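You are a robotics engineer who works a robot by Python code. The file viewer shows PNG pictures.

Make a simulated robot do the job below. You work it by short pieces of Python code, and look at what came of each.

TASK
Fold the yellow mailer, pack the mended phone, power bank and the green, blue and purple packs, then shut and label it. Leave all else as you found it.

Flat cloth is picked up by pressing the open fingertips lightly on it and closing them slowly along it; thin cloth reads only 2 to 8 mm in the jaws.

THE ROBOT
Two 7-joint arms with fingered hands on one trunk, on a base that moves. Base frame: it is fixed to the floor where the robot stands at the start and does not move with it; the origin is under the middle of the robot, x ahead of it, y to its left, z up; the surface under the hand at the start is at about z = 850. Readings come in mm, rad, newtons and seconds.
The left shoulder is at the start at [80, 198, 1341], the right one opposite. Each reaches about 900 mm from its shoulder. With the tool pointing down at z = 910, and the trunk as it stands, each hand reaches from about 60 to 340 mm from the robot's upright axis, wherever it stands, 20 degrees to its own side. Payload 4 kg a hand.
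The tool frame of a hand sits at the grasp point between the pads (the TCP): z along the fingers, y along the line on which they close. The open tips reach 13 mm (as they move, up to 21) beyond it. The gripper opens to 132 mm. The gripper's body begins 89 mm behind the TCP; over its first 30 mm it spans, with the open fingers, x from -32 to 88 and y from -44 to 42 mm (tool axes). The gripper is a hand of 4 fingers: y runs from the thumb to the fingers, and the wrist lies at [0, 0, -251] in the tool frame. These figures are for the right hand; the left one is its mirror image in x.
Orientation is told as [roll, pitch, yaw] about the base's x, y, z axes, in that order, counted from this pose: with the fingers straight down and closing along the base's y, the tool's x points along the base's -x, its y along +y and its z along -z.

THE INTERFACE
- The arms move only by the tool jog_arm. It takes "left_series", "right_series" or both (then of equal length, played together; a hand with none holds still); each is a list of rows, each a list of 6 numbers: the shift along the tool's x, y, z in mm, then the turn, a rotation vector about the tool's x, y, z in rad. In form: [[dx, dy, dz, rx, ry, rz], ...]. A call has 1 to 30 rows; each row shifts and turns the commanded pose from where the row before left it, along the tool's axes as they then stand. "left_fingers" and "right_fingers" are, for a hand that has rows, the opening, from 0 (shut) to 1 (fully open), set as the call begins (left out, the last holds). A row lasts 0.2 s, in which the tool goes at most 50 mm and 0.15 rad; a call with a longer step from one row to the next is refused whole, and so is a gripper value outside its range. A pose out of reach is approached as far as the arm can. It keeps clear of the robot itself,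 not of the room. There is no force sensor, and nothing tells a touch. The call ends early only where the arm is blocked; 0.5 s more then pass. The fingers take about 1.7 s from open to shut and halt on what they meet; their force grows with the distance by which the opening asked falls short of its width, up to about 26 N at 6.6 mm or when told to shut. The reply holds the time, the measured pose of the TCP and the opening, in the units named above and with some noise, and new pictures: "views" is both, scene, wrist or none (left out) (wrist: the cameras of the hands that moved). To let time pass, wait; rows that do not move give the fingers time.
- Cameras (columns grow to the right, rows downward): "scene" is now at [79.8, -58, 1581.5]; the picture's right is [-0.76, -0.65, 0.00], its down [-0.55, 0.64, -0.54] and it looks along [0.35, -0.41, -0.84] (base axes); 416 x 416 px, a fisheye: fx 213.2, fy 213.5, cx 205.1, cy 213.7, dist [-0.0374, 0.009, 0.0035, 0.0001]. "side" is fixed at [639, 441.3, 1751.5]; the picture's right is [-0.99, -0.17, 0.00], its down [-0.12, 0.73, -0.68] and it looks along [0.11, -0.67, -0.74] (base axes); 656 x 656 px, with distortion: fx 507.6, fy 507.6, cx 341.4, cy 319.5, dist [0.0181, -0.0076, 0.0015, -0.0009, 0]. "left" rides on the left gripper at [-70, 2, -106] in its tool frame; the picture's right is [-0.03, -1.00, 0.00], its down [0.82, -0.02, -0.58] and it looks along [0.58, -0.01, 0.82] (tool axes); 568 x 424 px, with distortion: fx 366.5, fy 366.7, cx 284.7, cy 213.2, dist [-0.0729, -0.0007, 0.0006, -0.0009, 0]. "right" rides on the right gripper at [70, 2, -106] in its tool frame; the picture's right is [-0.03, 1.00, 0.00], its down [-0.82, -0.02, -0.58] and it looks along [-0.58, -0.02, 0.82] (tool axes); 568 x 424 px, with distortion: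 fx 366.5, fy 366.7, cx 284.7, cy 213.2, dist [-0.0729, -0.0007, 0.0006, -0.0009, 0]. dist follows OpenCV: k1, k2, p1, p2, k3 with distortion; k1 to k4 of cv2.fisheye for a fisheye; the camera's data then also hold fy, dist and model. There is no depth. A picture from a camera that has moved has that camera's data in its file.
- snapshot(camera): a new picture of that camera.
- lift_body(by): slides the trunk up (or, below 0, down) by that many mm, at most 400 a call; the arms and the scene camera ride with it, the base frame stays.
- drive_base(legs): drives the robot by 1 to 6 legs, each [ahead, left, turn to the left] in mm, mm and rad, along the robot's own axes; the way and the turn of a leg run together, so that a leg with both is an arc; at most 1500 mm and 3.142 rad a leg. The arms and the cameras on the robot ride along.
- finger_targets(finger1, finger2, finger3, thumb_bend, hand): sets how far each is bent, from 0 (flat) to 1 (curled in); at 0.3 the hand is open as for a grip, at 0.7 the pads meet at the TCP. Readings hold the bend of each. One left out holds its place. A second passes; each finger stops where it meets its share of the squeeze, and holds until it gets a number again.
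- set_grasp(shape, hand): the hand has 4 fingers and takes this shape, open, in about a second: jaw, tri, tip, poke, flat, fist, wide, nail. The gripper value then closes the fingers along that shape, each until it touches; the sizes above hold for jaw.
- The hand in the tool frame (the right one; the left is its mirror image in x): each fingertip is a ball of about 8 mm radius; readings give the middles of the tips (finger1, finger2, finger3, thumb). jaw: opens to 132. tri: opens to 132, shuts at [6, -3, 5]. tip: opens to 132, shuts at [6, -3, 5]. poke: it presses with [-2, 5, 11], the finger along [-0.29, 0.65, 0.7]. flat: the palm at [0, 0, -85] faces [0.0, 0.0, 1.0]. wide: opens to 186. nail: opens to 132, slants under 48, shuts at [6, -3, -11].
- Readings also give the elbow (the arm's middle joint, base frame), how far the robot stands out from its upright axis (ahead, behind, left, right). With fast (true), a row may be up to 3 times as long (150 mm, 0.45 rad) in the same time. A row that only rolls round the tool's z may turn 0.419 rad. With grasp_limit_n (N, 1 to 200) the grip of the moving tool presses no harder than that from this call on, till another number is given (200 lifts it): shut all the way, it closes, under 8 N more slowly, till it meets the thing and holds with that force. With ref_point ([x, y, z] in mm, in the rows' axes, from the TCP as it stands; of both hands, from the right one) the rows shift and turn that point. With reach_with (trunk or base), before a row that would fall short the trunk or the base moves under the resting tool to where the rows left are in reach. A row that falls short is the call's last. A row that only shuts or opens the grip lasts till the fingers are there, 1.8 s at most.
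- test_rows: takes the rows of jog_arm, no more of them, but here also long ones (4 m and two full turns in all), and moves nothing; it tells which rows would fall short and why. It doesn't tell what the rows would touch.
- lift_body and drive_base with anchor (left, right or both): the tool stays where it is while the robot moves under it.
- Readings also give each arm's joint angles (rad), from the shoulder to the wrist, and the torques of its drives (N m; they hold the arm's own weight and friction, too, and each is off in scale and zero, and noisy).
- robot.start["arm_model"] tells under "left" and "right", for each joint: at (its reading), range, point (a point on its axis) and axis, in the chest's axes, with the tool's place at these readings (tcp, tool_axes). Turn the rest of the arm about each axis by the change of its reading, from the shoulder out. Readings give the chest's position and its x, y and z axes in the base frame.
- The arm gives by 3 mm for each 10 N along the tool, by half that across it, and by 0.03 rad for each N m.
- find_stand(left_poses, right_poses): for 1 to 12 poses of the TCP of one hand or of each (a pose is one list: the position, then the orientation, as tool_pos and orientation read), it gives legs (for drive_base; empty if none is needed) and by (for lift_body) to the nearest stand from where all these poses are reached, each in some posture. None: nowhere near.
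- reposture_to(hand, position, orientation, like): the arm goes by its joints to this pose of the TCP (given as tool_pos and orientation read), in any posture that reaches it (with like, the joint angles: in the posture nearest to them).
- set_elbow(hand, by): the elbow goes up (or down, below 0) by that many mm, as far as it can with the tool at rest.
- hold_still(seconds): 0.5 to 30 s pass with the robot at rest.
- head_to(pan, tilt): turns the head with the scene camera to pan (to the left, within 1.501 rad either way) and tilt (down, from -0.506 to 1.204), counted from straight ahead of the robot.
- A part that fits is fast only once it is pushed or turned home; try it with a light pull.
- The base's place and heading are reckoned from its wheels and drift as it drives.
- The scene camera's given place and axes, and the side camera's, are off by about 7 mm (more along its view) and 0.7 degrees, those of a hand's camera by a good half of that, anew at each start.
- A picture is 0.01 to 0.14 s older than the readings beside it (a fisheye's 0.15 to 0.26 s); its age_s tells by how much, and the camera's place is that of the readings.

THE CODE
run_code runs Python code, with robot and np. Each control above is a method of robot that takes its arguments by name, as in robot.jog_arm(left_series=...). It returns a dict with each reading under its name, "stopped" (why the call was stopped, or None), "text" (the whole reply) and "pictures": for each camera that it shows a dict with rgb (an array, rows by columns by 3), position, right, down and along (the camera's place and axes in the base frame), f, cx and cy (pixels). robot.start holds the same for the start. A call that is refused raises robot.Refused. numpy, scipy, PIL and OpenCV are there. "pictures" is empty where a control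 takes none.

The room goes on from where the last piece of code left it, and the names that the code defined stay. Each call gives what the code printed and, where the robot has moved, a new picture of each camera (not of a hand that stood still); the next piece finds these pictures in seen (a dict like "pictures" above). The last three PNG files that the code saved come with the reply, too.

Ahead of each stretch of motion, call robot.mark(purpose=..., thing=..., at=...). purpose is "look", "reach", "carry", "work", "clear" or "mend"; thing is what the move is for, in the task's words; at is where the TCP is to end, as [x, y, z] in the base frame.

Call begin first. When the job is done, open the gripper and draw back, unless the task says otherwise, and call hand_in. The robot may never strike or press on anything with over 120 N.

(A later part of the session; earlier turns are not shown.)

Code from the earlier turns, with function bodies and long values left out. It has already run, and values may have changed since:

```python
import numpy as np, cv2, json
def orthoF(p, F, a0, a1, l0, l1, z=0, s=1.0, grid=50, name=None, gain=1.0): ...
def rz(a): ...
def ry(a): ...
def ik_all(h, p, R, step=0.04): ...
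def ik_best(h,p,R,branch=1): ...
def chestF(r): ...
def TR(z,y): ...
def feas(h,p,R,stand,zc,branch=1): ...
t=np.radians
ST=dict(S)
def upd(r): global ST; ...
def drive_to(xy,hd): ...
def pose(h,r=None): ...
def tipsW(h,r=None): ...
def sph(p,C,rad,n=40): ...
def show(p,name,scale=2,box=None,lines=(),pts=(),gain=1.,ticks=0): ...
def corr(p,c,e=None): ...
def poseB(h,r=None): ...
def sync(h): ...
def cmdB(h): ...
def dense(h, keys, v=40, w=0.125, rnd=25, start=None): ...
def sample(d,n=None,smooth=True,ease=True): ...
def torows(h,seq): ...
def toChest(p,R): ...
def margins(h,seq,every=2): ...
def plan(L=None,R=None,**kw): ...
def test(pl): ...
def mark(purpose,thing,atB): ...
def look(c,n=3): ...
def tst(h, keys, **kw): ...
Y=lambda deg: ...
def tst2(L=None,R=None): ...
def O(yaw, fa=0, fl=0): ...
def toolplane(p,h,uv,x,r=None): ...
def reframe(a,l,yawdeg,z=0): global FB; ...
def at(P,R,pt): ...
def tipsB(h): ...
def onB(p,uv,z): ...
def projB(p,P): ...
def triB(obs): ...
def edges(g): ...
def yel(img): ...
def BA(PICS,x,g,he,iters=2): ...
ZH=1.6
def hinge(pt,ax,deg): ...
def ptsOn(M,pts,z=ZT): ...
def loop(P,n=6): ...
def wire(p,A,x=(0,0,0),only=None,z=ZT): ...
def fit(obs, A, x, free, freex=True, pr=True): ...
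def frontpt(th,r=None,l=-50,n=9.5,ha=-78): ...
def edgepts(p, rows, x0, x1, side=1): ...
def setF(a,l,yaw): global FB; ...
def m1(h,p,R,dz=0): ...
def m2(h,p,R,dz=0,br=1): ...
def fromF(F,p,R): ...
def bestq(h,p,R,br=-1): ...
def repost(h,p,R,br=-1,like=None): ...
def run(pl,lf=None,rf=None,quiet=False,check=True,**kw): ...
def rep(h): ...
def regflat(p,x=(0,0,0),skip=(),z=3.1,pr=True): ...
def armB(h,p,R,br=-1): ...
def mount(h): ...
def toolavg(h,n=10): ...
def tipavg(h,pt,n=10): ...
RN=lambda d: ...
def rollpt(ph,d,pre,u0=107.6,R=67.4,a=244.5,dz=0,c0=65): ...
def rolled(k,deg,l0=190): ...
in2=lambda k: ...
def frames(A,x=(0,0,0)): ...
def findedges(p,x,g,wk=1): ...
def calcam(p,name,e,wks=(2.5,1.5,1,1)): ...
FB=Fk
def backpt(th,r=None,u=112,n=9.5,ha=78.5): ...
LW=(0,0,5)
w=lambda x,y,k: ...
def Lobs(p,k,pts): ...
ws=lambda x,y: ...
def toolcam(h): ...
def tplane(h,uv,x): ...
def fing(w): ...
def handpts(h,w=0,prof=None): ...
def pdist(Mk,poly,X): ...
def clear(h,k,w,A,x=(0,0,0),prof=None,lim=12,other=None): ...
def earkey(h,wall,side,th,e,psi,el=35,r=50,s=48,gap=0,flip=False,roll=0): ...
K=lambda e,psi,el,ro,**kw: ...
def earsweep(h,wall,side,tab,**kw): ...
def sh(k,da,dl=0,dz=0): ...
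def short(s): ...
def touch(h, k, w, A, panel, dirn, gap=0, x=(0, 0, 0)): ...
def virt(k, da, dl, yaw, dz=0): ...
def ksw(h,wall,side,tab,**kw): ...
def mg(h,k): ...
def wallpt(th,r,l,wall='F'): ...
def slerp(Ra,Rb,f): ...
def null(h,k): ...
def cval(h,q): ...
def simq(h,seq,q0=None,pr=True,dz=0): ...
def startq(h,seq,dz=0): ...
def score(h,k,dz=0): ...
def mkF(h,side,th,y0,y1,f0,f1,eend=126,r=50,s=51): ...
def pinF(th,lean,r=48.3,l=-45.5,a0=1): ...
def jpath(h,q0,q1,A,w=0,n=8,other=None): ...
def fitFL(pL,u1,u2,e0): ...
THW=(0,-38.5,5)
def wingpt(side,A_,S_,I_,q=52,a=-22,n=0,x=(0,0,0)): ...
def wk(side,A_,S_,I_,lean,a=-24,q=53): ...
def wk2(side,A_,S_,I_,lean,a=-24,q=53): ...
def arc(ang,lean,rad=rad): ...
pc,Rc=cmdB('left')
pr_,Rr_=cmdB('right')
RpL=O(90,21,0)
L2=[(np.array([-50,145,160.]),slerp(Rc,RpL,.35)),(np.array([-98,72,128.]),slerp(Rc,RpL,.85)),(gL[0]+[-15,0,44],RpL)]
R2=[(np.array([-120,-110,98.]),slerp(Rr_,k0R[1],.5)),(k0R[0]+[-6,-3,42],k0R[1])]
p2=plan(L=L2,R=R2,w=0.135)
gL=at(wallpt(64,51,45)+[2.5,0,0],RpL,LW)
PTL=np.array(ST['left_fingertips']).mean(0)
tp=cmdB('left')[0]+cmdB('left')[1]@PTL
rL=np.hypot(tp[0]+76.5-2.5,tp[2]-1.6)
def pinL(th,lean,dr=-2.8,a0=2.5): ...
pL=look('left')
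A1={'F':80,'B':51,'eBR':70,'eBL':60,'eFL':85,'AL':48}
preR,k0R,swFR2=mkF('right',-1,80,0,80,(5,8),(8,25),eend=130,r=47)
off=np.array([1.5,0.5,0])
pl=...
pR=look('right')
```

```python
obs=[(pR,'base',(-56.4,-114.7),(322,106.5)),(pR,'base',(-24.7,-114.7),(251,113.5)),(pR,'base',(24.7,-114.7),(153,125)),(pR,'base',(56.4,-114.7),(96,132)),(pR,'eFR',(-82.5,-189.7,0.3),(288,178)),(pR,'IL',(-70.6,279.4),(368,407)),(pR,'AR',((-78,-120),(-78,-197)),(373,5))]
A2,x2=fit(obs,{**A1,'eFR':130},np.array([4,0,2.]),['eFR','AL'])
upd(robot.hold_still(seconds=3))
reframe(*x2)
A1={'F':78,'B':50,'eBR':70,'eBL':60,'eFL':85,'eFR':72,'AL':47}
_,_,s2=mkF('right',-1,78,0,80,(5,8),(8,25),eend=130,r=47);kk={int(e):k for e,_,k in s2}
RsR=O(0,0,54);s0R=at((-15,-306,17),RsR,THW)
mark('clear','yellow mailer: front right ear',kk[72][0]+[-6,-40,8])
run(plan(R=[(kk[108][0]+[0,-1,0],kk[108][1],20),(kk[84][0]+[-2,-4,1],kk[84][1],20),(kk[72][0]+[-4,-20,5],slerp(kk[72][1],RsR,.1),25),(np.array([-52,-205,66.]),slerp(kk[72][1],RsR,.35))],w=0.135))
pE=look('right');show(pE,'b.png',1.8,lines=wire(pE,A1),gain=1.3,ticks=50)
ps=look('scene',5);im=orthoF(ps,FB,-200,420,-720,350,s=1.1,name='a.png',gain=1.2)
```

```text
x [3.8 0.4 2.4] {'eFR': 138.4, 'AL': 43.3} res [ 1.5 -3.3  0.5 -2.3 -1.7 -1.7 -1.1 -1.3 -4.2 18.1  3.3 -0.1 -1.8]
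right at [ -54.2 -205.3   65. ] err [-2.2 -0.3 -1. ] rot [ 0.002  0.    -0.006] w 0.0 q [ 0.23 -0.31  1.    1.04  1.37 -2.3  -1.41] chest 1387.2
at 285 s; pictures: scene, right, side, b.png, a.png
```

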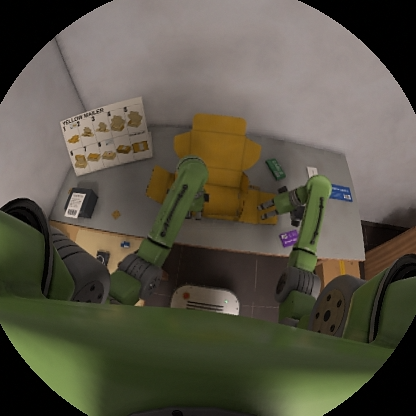

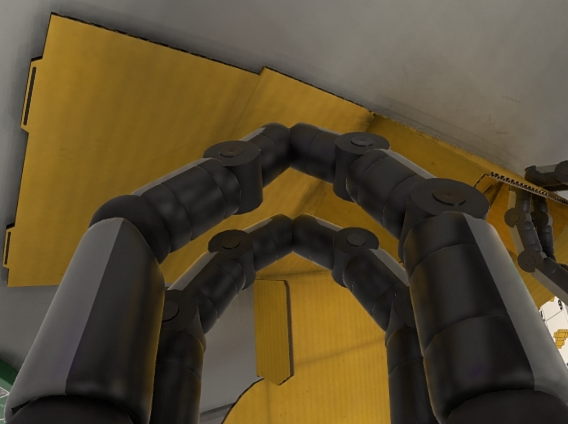

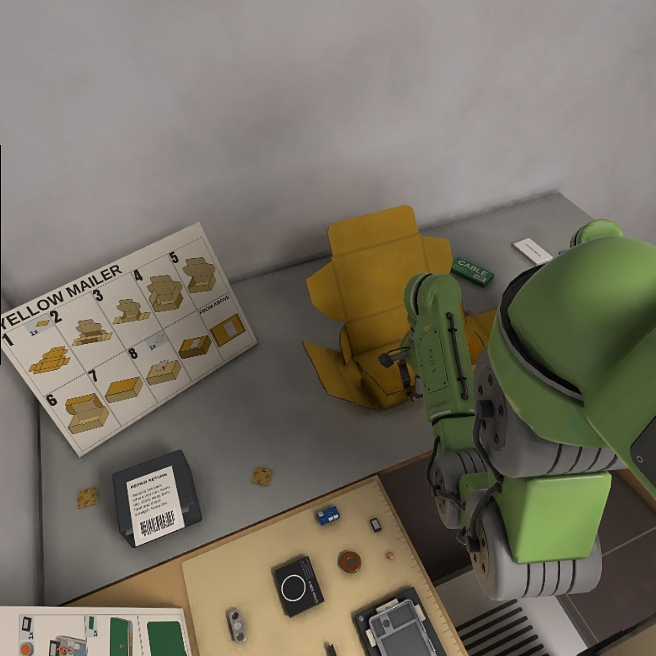

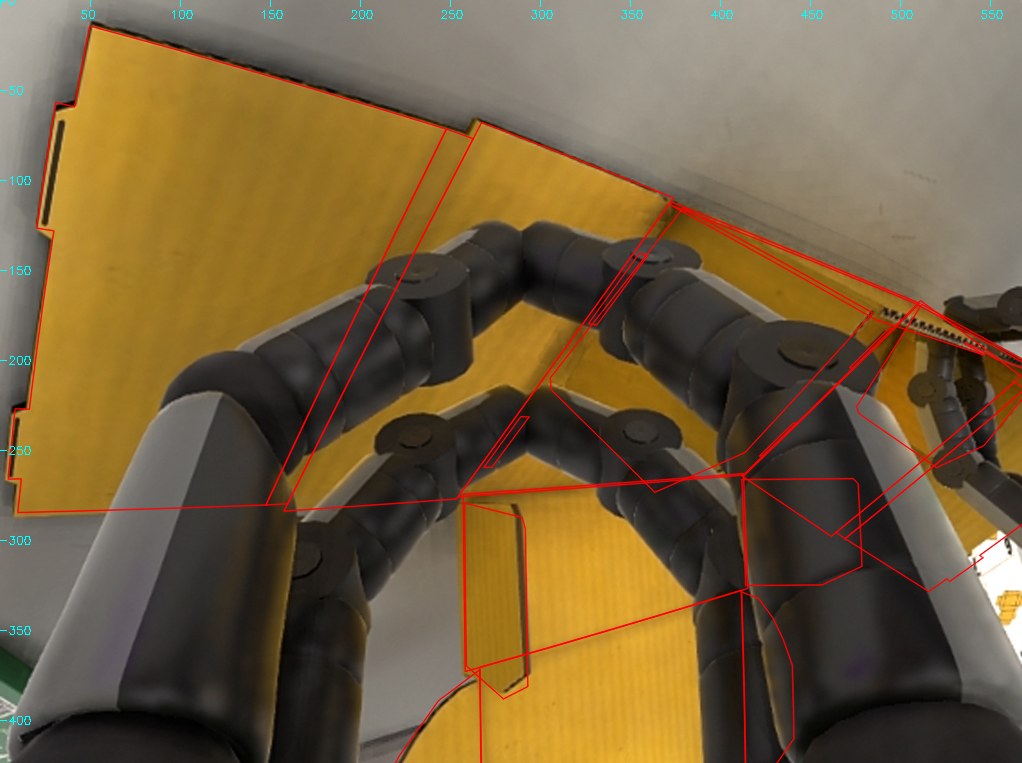

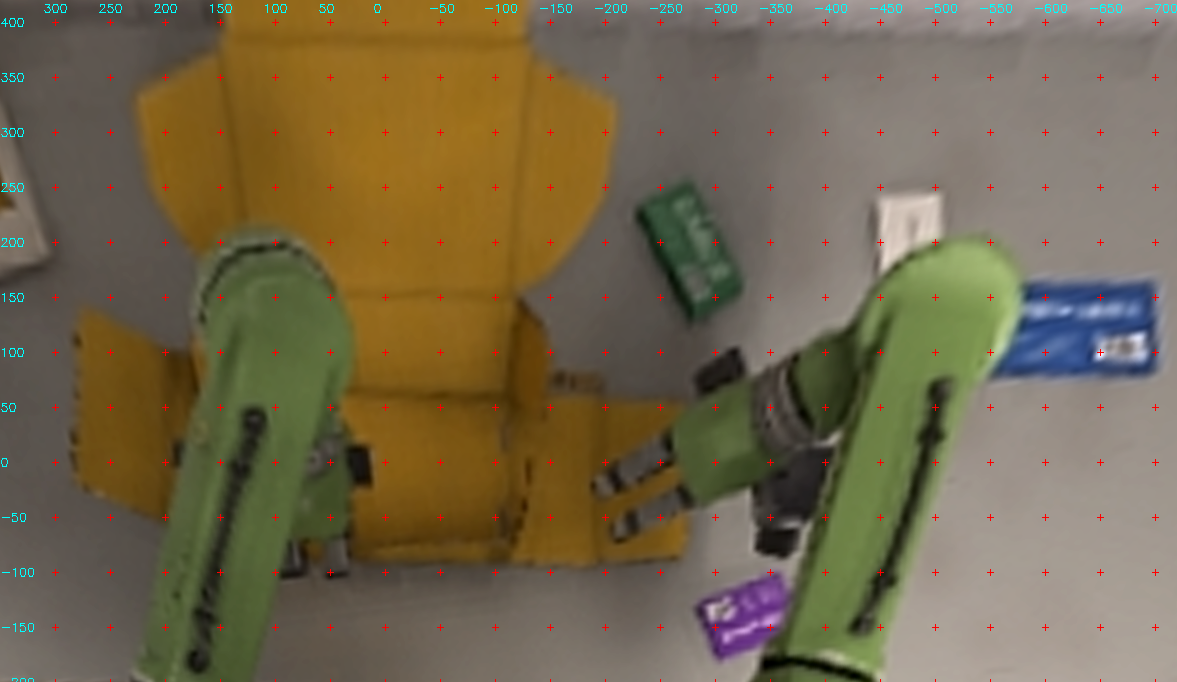

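```python
s0R=at((-10,-304,17),RsR,THW)
pl=plan(R=[(np.array([-30,-262,68.]),slerp(kk[72][1],RsR,.78)),(s0R[0]+[0,0,8],RsR),(s0R[0],RsR,10)],w=0.135)
for k in pl['right']: print(k[0].round(),clear('right',k,60,A1))
simq('right',pl['right'])
mark('reach','yellow mailer: right wing',s0R[0])
run(pl,rf=0.455)
KL=cmdB('left');KL=(KL[0]+[0,0,1.8],KL[1])
mark('work','yellow mailer: right wing',rolled(KL,8,122)[0])
run(plan(L=[rolled(KL,d,122)+(4,) for d in (2.7,5.4,8)],w=0.04))
pR=look('right');show(pR,'b.png',1.8,lines=wire(pR,{**A1,'roll':6,'z':14}),gain=1.3,ticks=50)
```

```text
[ -51. -210.   66.] 
[ -47. -225.   67.] 
[ -41. -241.   68.] 
[ -34. -256.   68.] 
[ -24. -271.   67.] 
[ -11. -284.   61.] 
[ -10. -285.   54.] 
[ -10. -285.   51.] table:f3.0 9.0
right margin 0.55 0.51 0.48 0.47 0.46 0.36 0.34 0.33 
   body 159 165 177 192 213 240 247 248 
   end [ 0.52  0.32  0.63  0.37  1.65 -2.31 -1.26]
right at [ -11.7 -286.6   49.5] err [-1.7 -1.2 -1.6] rot [ 0.004 -0.002 -0.   ] w 60.0 q [ 0.52  0.3   0.65  0.38  1.66 -2.33 -1.25] chest 1385.3
left at [-82.9  55.4  66.8] err [-1.7 -1.2  0.5] rot [ 0.006 -0.005  0.003] w 0.0 q [-0.19 -0.37  0.86  1.42  1.04 -2.4  -2.02] chest 1385.3
at 289 s; pictures: scene, right, left, side, b.png
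```

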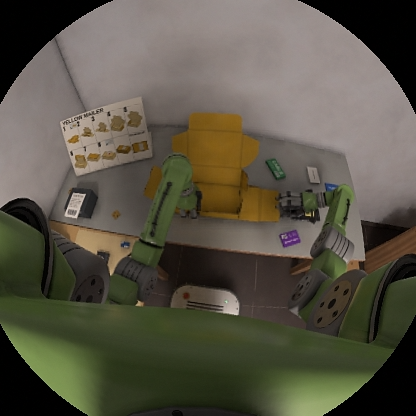

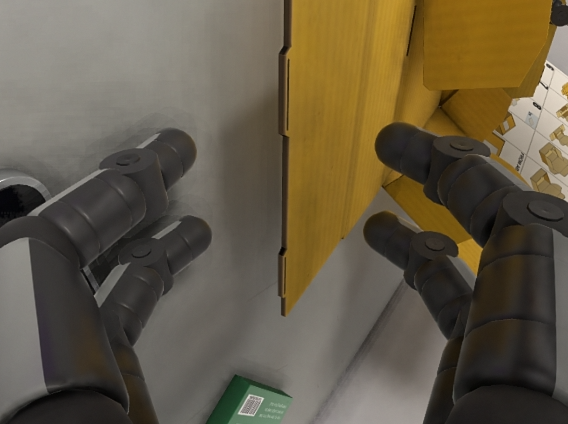

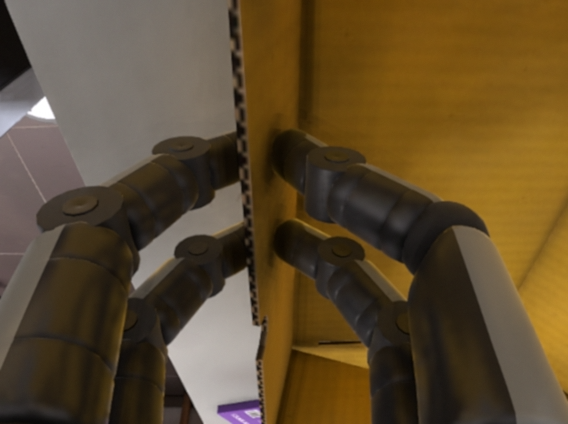

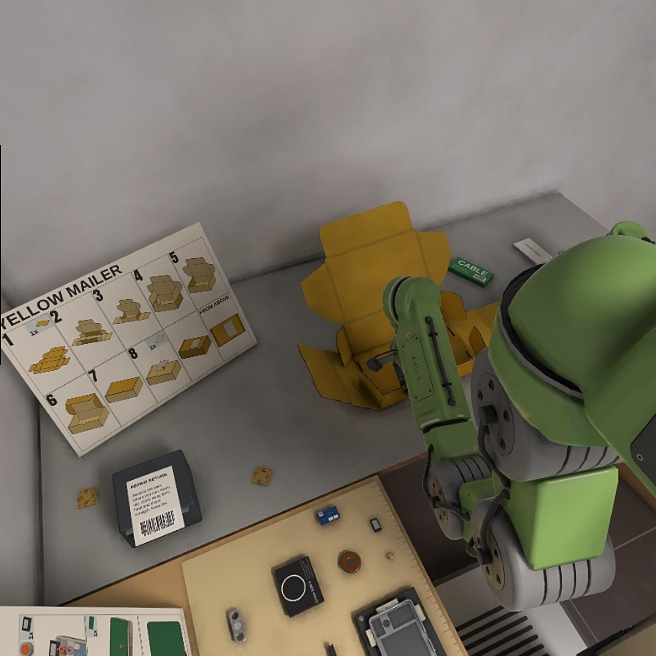

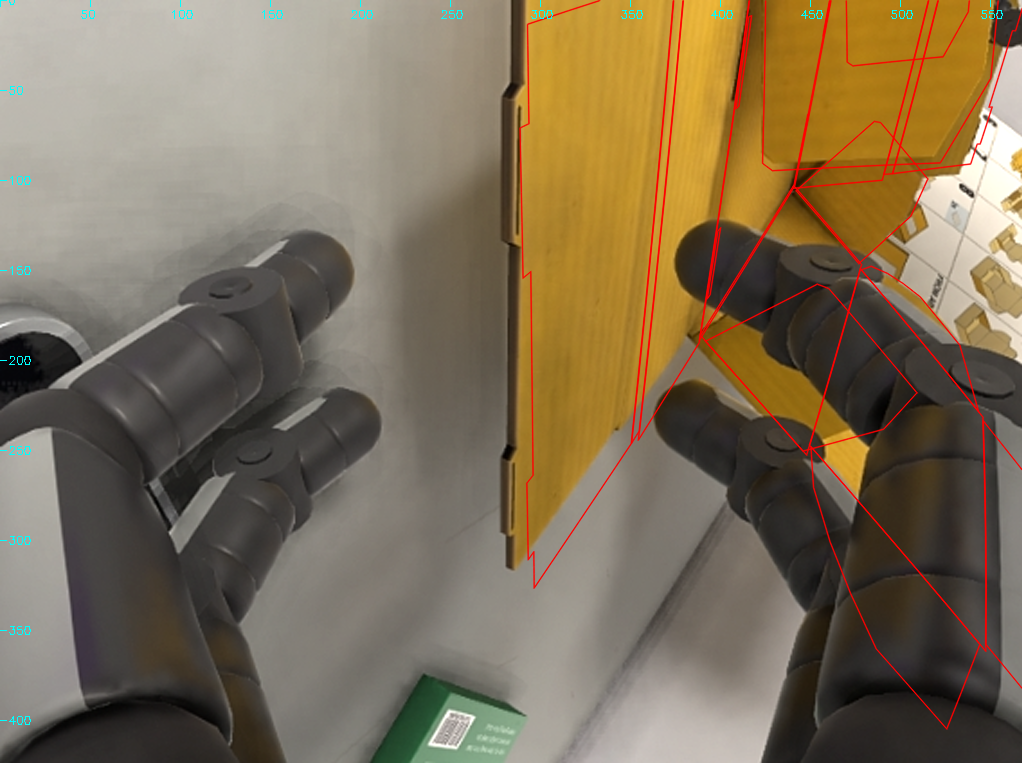

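```python
obs=[(pR,'IR',(70.6,-279.4),(286,316)),(pR,'IR',(-55,-279.4),(291,46)),(pR,'IR',(-27,-279.4),(289,135)),(pR,'AR',(78,-197),(344,239)),(pR,'base',(76.5,-119.5),(384,186)),(pR,'base',(-24.7,-114.7),(408,55)),(pR,'base',(76.5,117),(440,104))]
A2,x2=fit(obs,{**A1,'roll':6,'z':13,'AR':-3},np.array([-3,0,-2.]),['roll','z','AR'])
M=frames(A2,x2);E=ptsOn(M['IR'],[(-10,-279.4)],0.2)[0];print(E.round(1))
assert E[2]>33
run(plan(R=[at((-13,-285,16),RsR,THW)+(12,),at((-15,E[1]+23,16),RsR,THW)+(12,)]),quiet=True)
reframe(x2[0],0,x2[2])
KL=(KL[0]-[x2[0],0,0],KL[1]);KL=(rz(-t(x2[2]))@KL[0],rz(-t(x2[2]))@KL[1])
tipK=KL[0]+KL[1]@PTL;a0=tipK[0]+50.5*np.cos(t(80))+76.5;print(tipK,a0,KL[1][:,1])
def pinL(th,lean,r=48.3): return at(wallpt(th,r,tipK[1])+[a0,0,0],O(90,lean,0),PTL)
Lk=[rolled(KL,3.5,122)+(4,),KL+(4,),pinL(74,11,48.8)+(5,),pinL(68,19)+(5,)]
Rk=[at(wingpt(-1,A_,S_,I_,a=-12,n=-9.4),RsR,THW)+(10,) for A_,S_,I_ in ((8,3,3),(14,7,6),(21,9,8),(27,10,9))]
run(plan(L=Lk,R=Rk,w=0.05))
pR=look('right');show(pR,'b.png',1.8,lines=wire(pR,{**A1,'F':68,'AR':27,'SR':8,'IR':7}),gain=1.3,ticks=50)
```

```text
x [ 0.9  0.9 -1.3] {'roll': 5.2, 'z': 12.1, 'AR': 0.8} res [ 3.7  1.2 -3.1  1.2 -0.4 -2.8  5.3 -0.2 -0.  -0.2 -2.6  0.6 -0.3  2.2]
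[ -15.5 -276.8   40. ]
[-84.80990567  46.13694965  50.70938119] 0.4593272972587954 [-9.99822831e-01  1.88230098e-02  1.36853400e-17]
left at [-95.7  47.1  54.9] err [-1.2  1.   2.5] rot [-0.003  0.004 -0.002] w 0.0 q [-0.39 -0.54  0.69  1.75  0.51 -1.93 -2.14] chest 1384.7
right at [ -13.5 -220.8  106.6] err [-1.5 -1.6  0. ] rot [ 0.003 -0.001 -0.001] w 60.0 q [ 0.41 -0.05  1.04  0.54  1.79 -2.38 -0.96] chest 1384.7
at 293 s; pictures: scene, right, left, side, b.png
```

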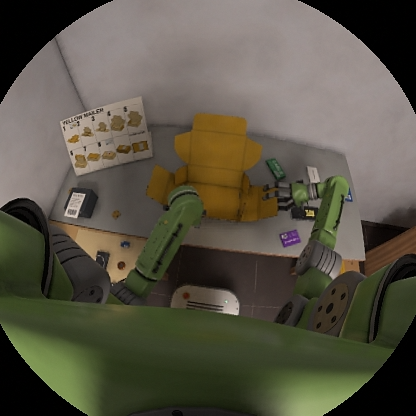

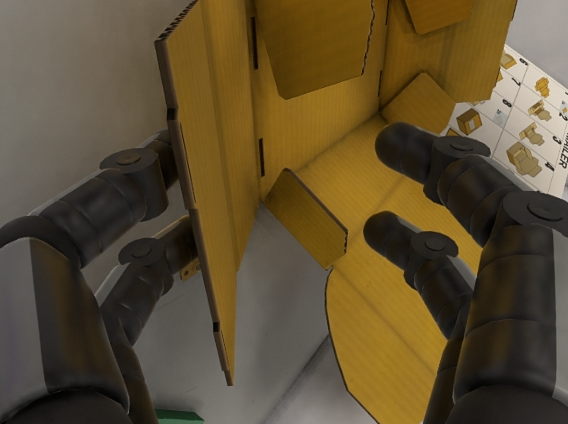

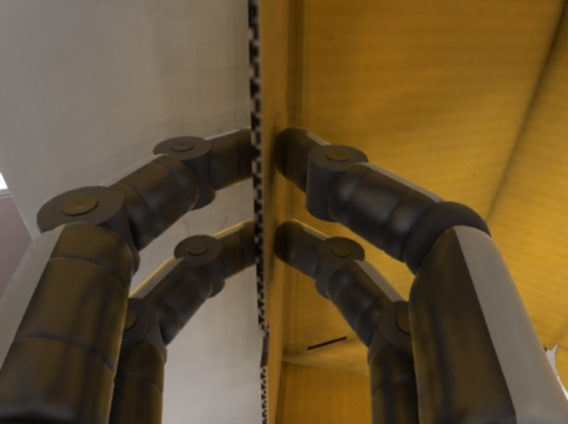

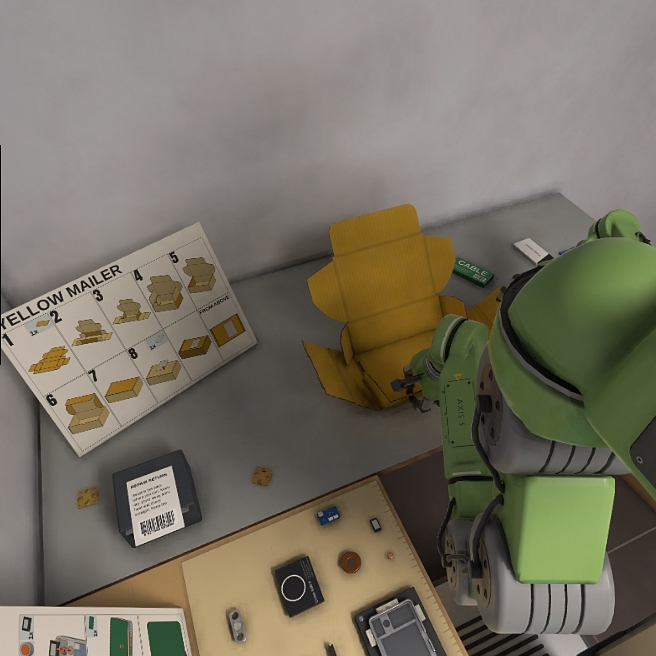

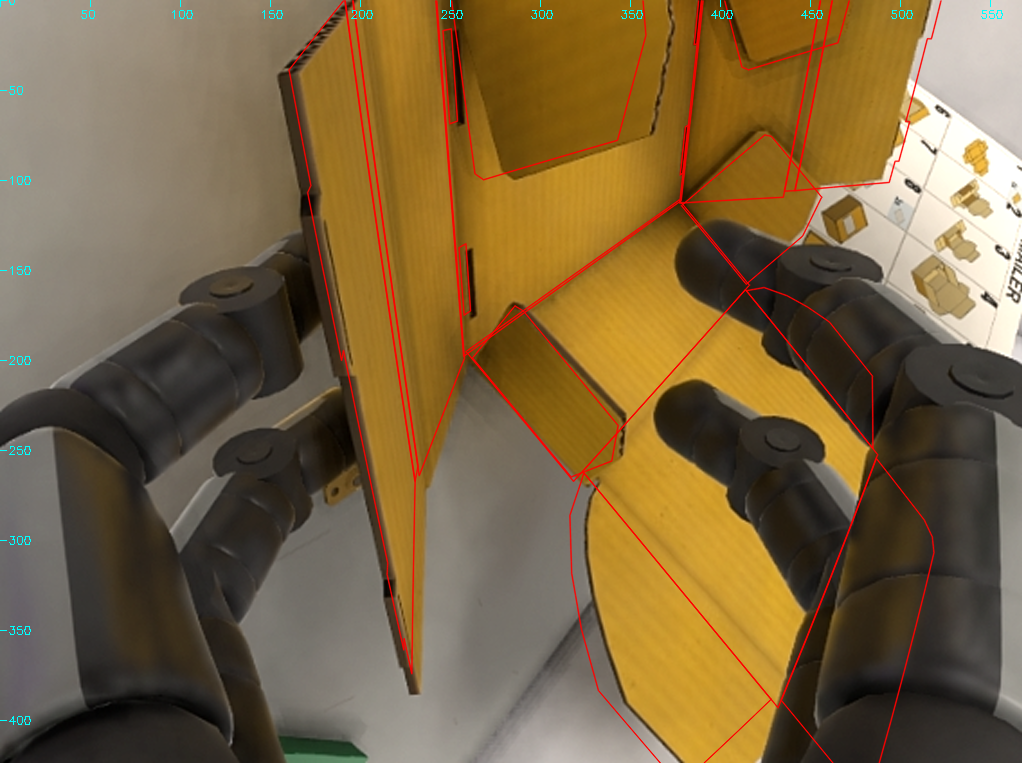

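```python
g=wk(-1,39,11,10,46,a=-12)
run(plan(R=[g+(3,)]),rf=0,quiet=True);run({'right':[g]},rf=0);print(ST['right_fingertips'],ST['time'])
```

```text
right at [ -13.4 -216.3  104.4] err [-1.4 -1.7 -1.1] rot [ 0.002 -0.002 -0.001] w 44.1 q [ 0.36 -0.13  1.1   0.64  1.66 -2.35 -0.92] chest 1384.7
[[17.4, 10.9, 5.6], [-18.0, 14.2, 4.5], [-17.9, -39.0, 4.8], [17.8, -40.5, 4.7]] 295.2
at 295 s; pictures: scene, right, side
```

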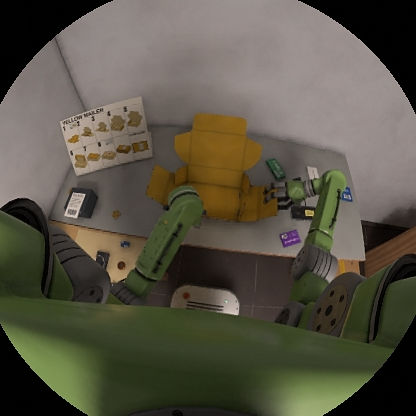

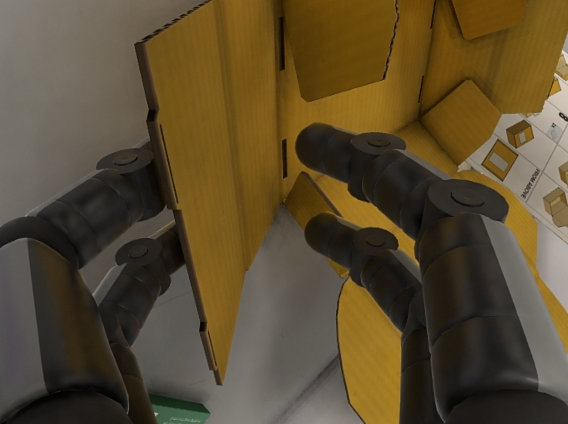

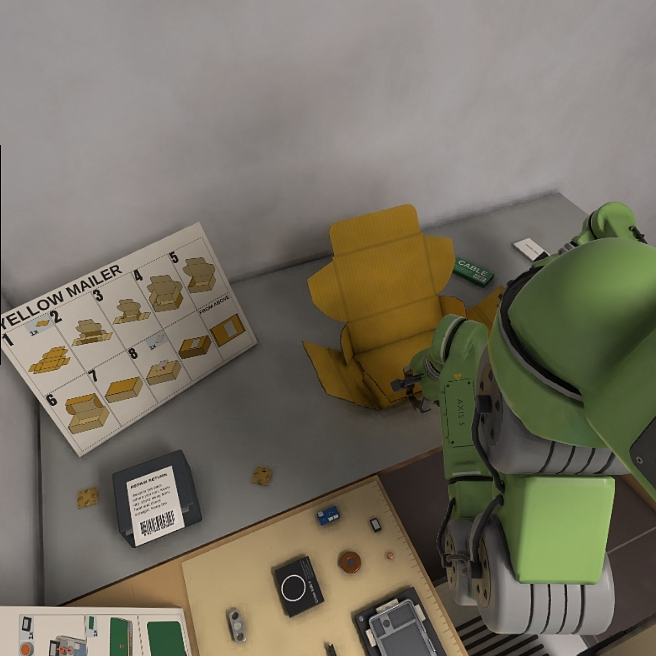

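```python
tab=[(48,12,11,36),(61,12,10,23),(73,11,10,11),(85,10,9,0),(94,10,8,-7)]
ks=[wk(-1,*x,a=-12)+(20,) for x in tab]
for x,k in zip(tab,ks): print(clear('right',k[:2],20,{**A1,'F':68},other=(cmdB('left'),0)))
run(plan(R=ks))
print(ST['right_fingertips'],tipsB('right').mean(0))
pR=look('right');show(pR,'b.png',1.8,lines=wire(pR,{**A1,'F':68,'AR':88,'SR':6,'IR':5,'eFR':95,'eBR':95}),gain=1.3,ticks=50)
```

```text
right at [-14.9 -91.3 140.4] err [-2.9  0.5  0.1] rot [-0.011 -0.004 -0.004] w 25.2 q [-0.42 -0.11  1.29  0.68  0.82 -2.46 -0.24] chest 1384.6
[[17.9, -11.4, -2.9], [-17.7, -10.0, -4.0], [-18.6, -23.1, 2.2], [18.1, -24.2, 2.3]] [ -14.9469493  -108.21580051  143.27252467]
at 297 s; pictures: scene, right, side, b.png
```

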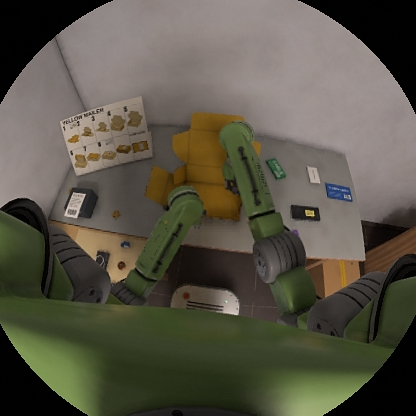

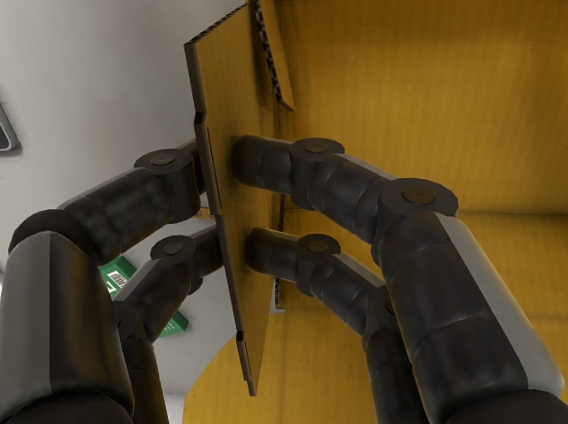

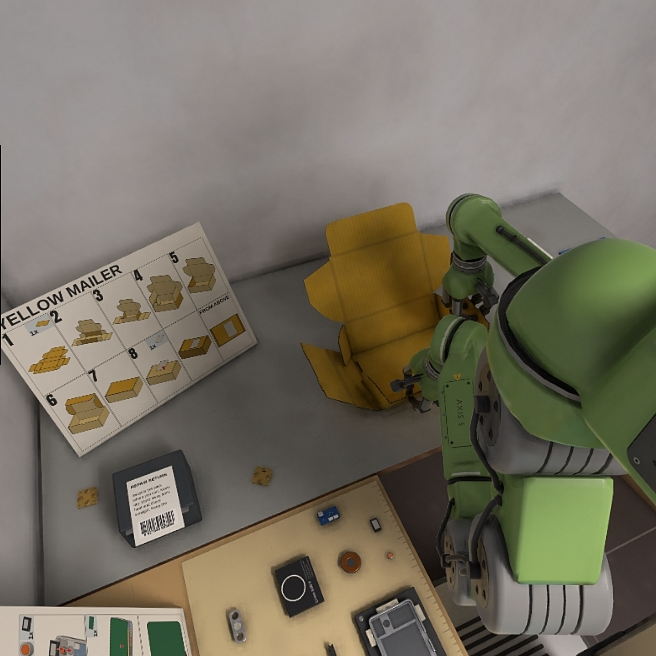

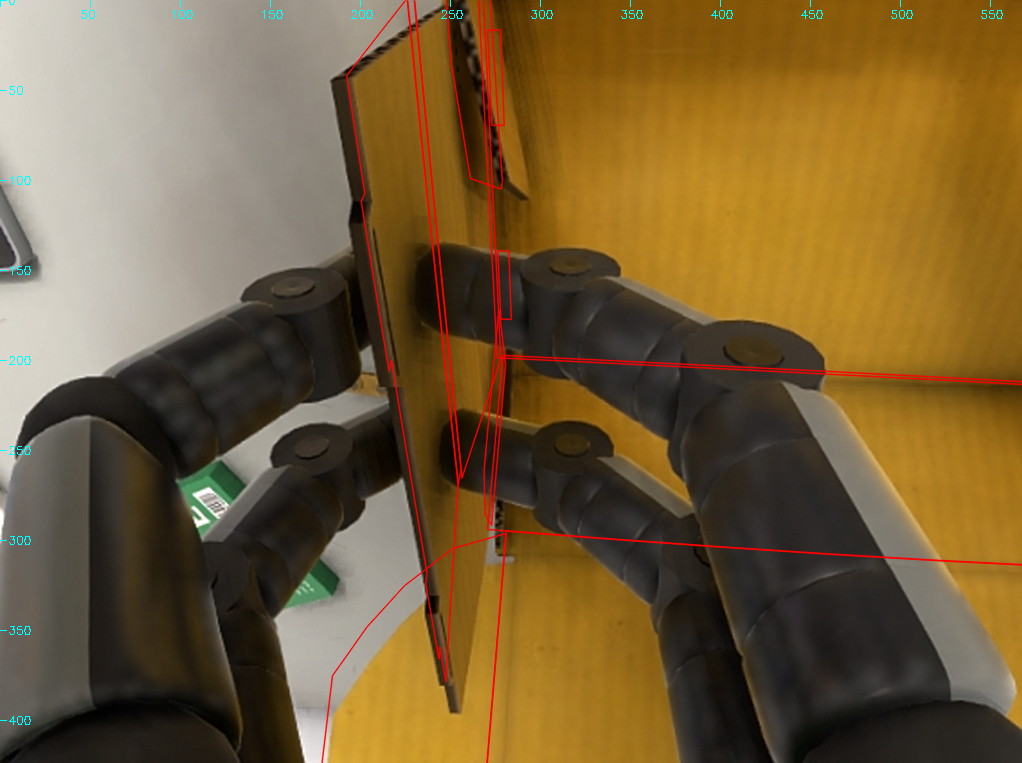

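```python
upd(robot.hold_still(seconds=2))
ft=np.array(ST['right_fingertips']).mean(0);ft[0]=0
tm=cmdB('right')[0]+cmdB('right')[1]@ft;rad=np.hypot(tm[1]+119.5,tm[2]-1.6);print(rad,ft)
def arcR(ang,lean,rad=rad): return at((-12,-119.5-rad*np.cos(t(ang)),1.6+rad*np.sin(t(ang))),O(0,0,lean),ft)
run(plan(R=[arcR(a_,le)+(24,) for a_,le in ((86,2),(74,14),(61,25))]),quiet=True)
pc,Rc=cmdB('right');u=np.array([0,-np.cos(t(58)),np.sin(t(58))])
mark('clear','yellow mailer: right wing',pc+u*36)
run(plan(R=[(pc+[0,-1,0],Rc,0.6),(pc+u*10+[0,-6,-4],Rc,8),(pc+u*34+[0,-6,-4],Rc,20)]),rf=0.4)
pR=look('right');show(pR,'b.png',1.8,lines=wire(pR,{**A1,'F':68,'AR':48}),gain=1.3,ticks=50)
pL=look('left');show(pL,'c.png',1.8,lines=wire(pL,{**A1,'F':68,'AR':48}),gain=1.3,ticks=50)
```

```text
141.5613327546755 [  0.    -17.325  -0.375]
right at [ -15.7 -197.8  156.6] err [-3.7 -1.5 -0.6] rot [-0.    -0.003 -0.006] w 51.6 q [ 0.14 -0.29  1.37  0.8   1.4  -2.45 -0.62] chest 1386.2
at 304 s; pictures: scene, right, side, b.png, c.png
```

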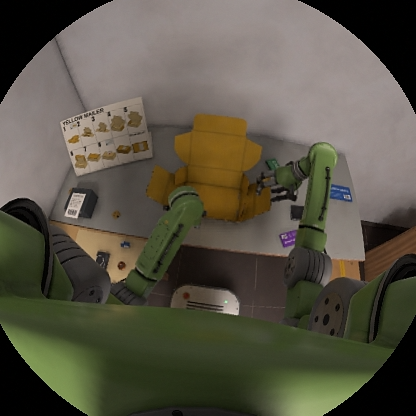

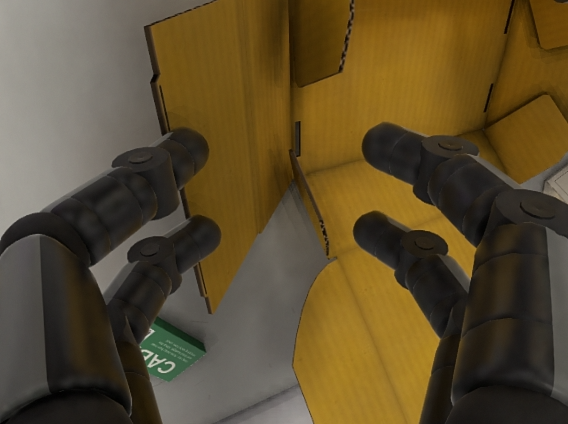

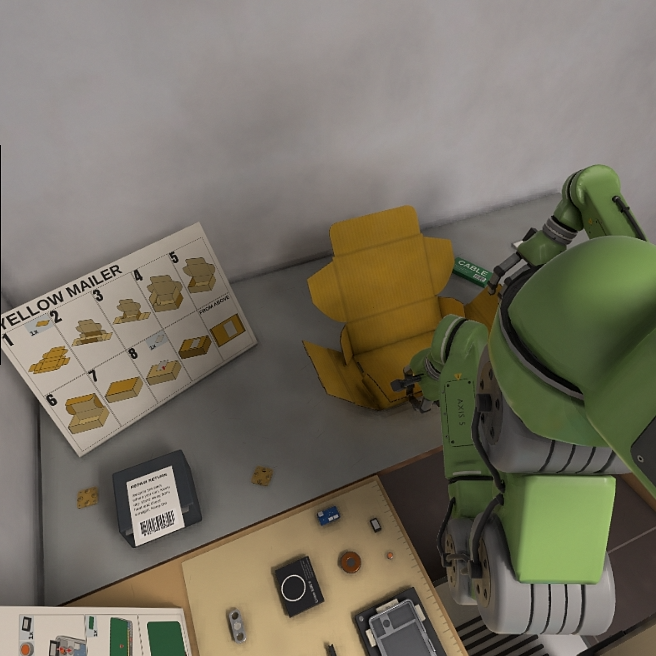

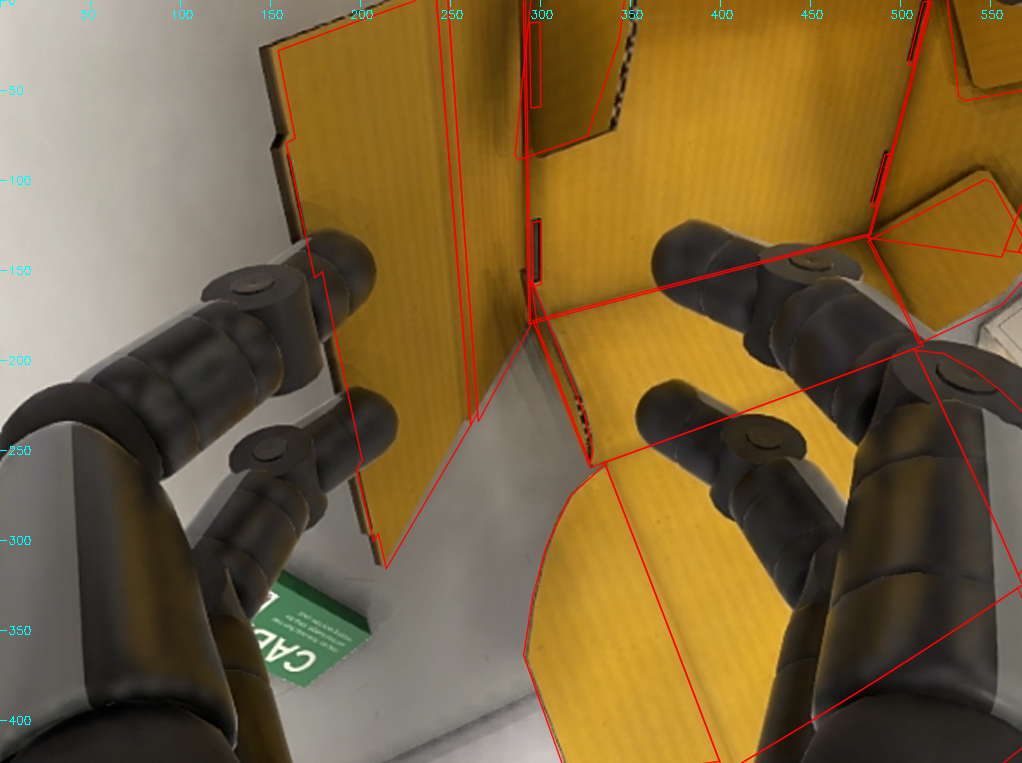

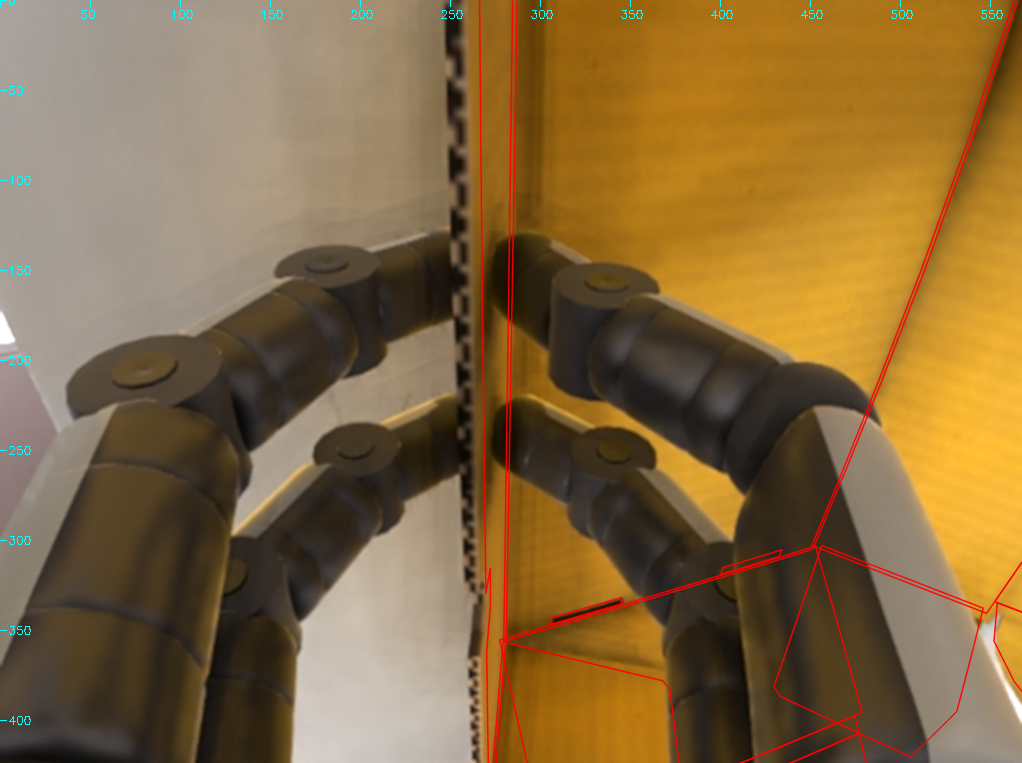

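```python
def earpt(wall,side,th,e,r,s):
    sg=1 if wall=='B' else -1
    hh=np.array([sg*np.cos(t(th)),0,np.sin(t(th))]);n=np.array([-sg*np.sin(t(th)),0,np.cos(t(th))])
    return np.array([sg*76.5,side*117,ZH])+r*hh+s*(np.cos(t(e))*np.array([0,side,0.])+np.sin(t(e))*n)
obs=[(pR,'eBR',(82.5,-189.7),(290,150)),(pR,'eBR',(136.5,-189.7),(319,219)),(pR,'B',(153,-117),(330,259)),(pR,'base',(24.7,-114.7),(297.5,121)),(pR,'base',(56.4,-114.7),(298,156)),(pR,'base',(24.7,114.7),(491.5,84)),(pR,'base',(56.4,114.7),(485,112)),(pR,'dR',(218,-176.4),(292,365)),(pR,'IR',(70.6,-279.4),(213,314)),(pR,'IR',(-70.6,-279.4),(149,26))]
A2,x2=fit(obs,{**A1,'F':66,'AR':46},np.zeros(3),['B','eBR','AR'])
A1={'F':88,'B':A2['B'],'eBR':A2['eBR'],'eBL':60,'eFL':87,'eFR':87,'AL':46,'AR':A2['AR']}
PB=(-18,0,5)
gE=at(earpt('B',-1,A1['B'],A1['eBR'],50,58),O(6,0,8),PB)
print(gE[0].round(1),clear('right',gE,28,A1,lim=20))
gE2=at(earpt('B',-1,A1['B'],A1['eBR'],50,58),O(-6,0,8),PB);print(clear('right',gE2,28,A1,lim=20))
for th,e,y,le in ((57,80,2,5),(66,89,0,1),(77,90,0,0),(88,90,0,0)):
    k=at(earpt('B',-1,th,e,50,58),O(y,0,le),PB)
    pf={'f2':fing(2),'f3':fing(2)}
    print(th,k[0].round(1),clear('right',k,28,{**A1,'B':th,'eBR':e},prof=pf,lim=20,other=(pinL(88,-2),0)))
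```

```text
x [-1.4 -0.9  0.2] {'B': 54.3, 'eBR': 68.6, 'AR': 47.9} res [-0.6 -0.4  0.8  1.  -1.  -1.9 -0.6  0.7 -0.7  1.   1.  -0.3 -0.3  0.6
  1.5 -1.3 -0.8  1.   0.4 -0.3]
[  43.9 -140.7   78.4] SR:th.0 4.0, IR:th.0.25 4.2, AR:th.0 4.3, eBR:f3.0 12.0
SR:f3.0 7.1, AR:f3.0 7.1, IR:f3.0.25 7.3, eBR:f3.0 10.6
57 [  37.8 -128.1   79.6] eBR:f3.0 -0.6, AR:th.0 15.5, SR:th.0 15.9, IR:th.0.5 16.5
66 [  25.9 -118.1   75.9] eBR:f3.0 -0.5, eFR:th.0 15.4
77 [  13.2 -117.    68.4] eBR:f3.0 -0.5, eFR:th.0 8.7, AR:th.0 17.6
88 [   2.3 -117.    58.6] eBR:f3.0 -0.5, eFR:th.0 9.2, AR:th.0 11.1, SR:th.1 15.3, IR:th.1 17.5
at 304 s; pictures: none, as the robot has not moved
```

```python
gE=at(earpt('B',-1,A1['B'],A1['eBR'],50,58),O(0,0,5),PB)
pre=(gE[0]+[0,-4,38],gE[1])
Rk=[(np.array([15,-165,150.]),slerp(cmdB('right')[1],gE[1],.5)),pre]
Lk=[pinL(75,11,48.5)+(5,),pinL(83,1,48.3)+(5,),pinL(91,-5,48.3)+(5,)]
pl=plan(L=Lk,R=Rk,v=22,w=0.1)
for a,b in zip(pl['left'],pl['right']): print(b[0].round(),clear('right',b,40,A1,other=(a,0)))
simq('right',pl['right']+[gE]);simq('left',pl['left'])
mark('reach','yellow mailer: right ears',gE[0])
run(pl,rf=0.185)
pR=look('right');show(pR,'b.png',1.8,lines=wire(pR,A1),gain=1.3,ticks=50)
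pL=look('left');show(pL,'c.png',1.8,lines=wire(pL,A1),gain=1.3,ticks=50)
```

```text
[  -9. -192.  157.] 
[   1. -180.  155.] 
[  12. -168.  151.] 
[  23. -158.  145.] 
[  33. -150.  133.] 
[  41. -144.  121.] 
[  44. -143.  117.] 
right margin 0.31 0.34 0.38 0.43 0.51 0.58 0.60 0.67 
   body 166 172 180 188 196 201 203 204 
   end [-0.17  0.08  0.96  0.71  0.82 -2.14 -0.65]
left margin 0.64 0.68 0.67 0.54 0.45 0.39 0.38 
   body 168 169 170 173 176 179 180 
   end [-0.28 -0.23  0.87  1.2   1.   -2.49 -1.88]
left at [-75.6  46.3  56.2] err [-2.5  0.2  0.7] rot [-0.003 -0.    -0.003] w 0.0 q [-0.28 -0.26  0.91  1.19  1.   -2.48 -1.89] chest 1386.0
right at [  41.4 -144.8  115. ] err [-2.4 -2.2 -1.7] rot [-0.003  0.003  0.002] w 23.4 q [-0.16  0.04  1.06  0.71  0.91 -2.28 -0.57] chest 1386.0
at 306 s; pictures: scene, right, left, side, b.png, c.png
```

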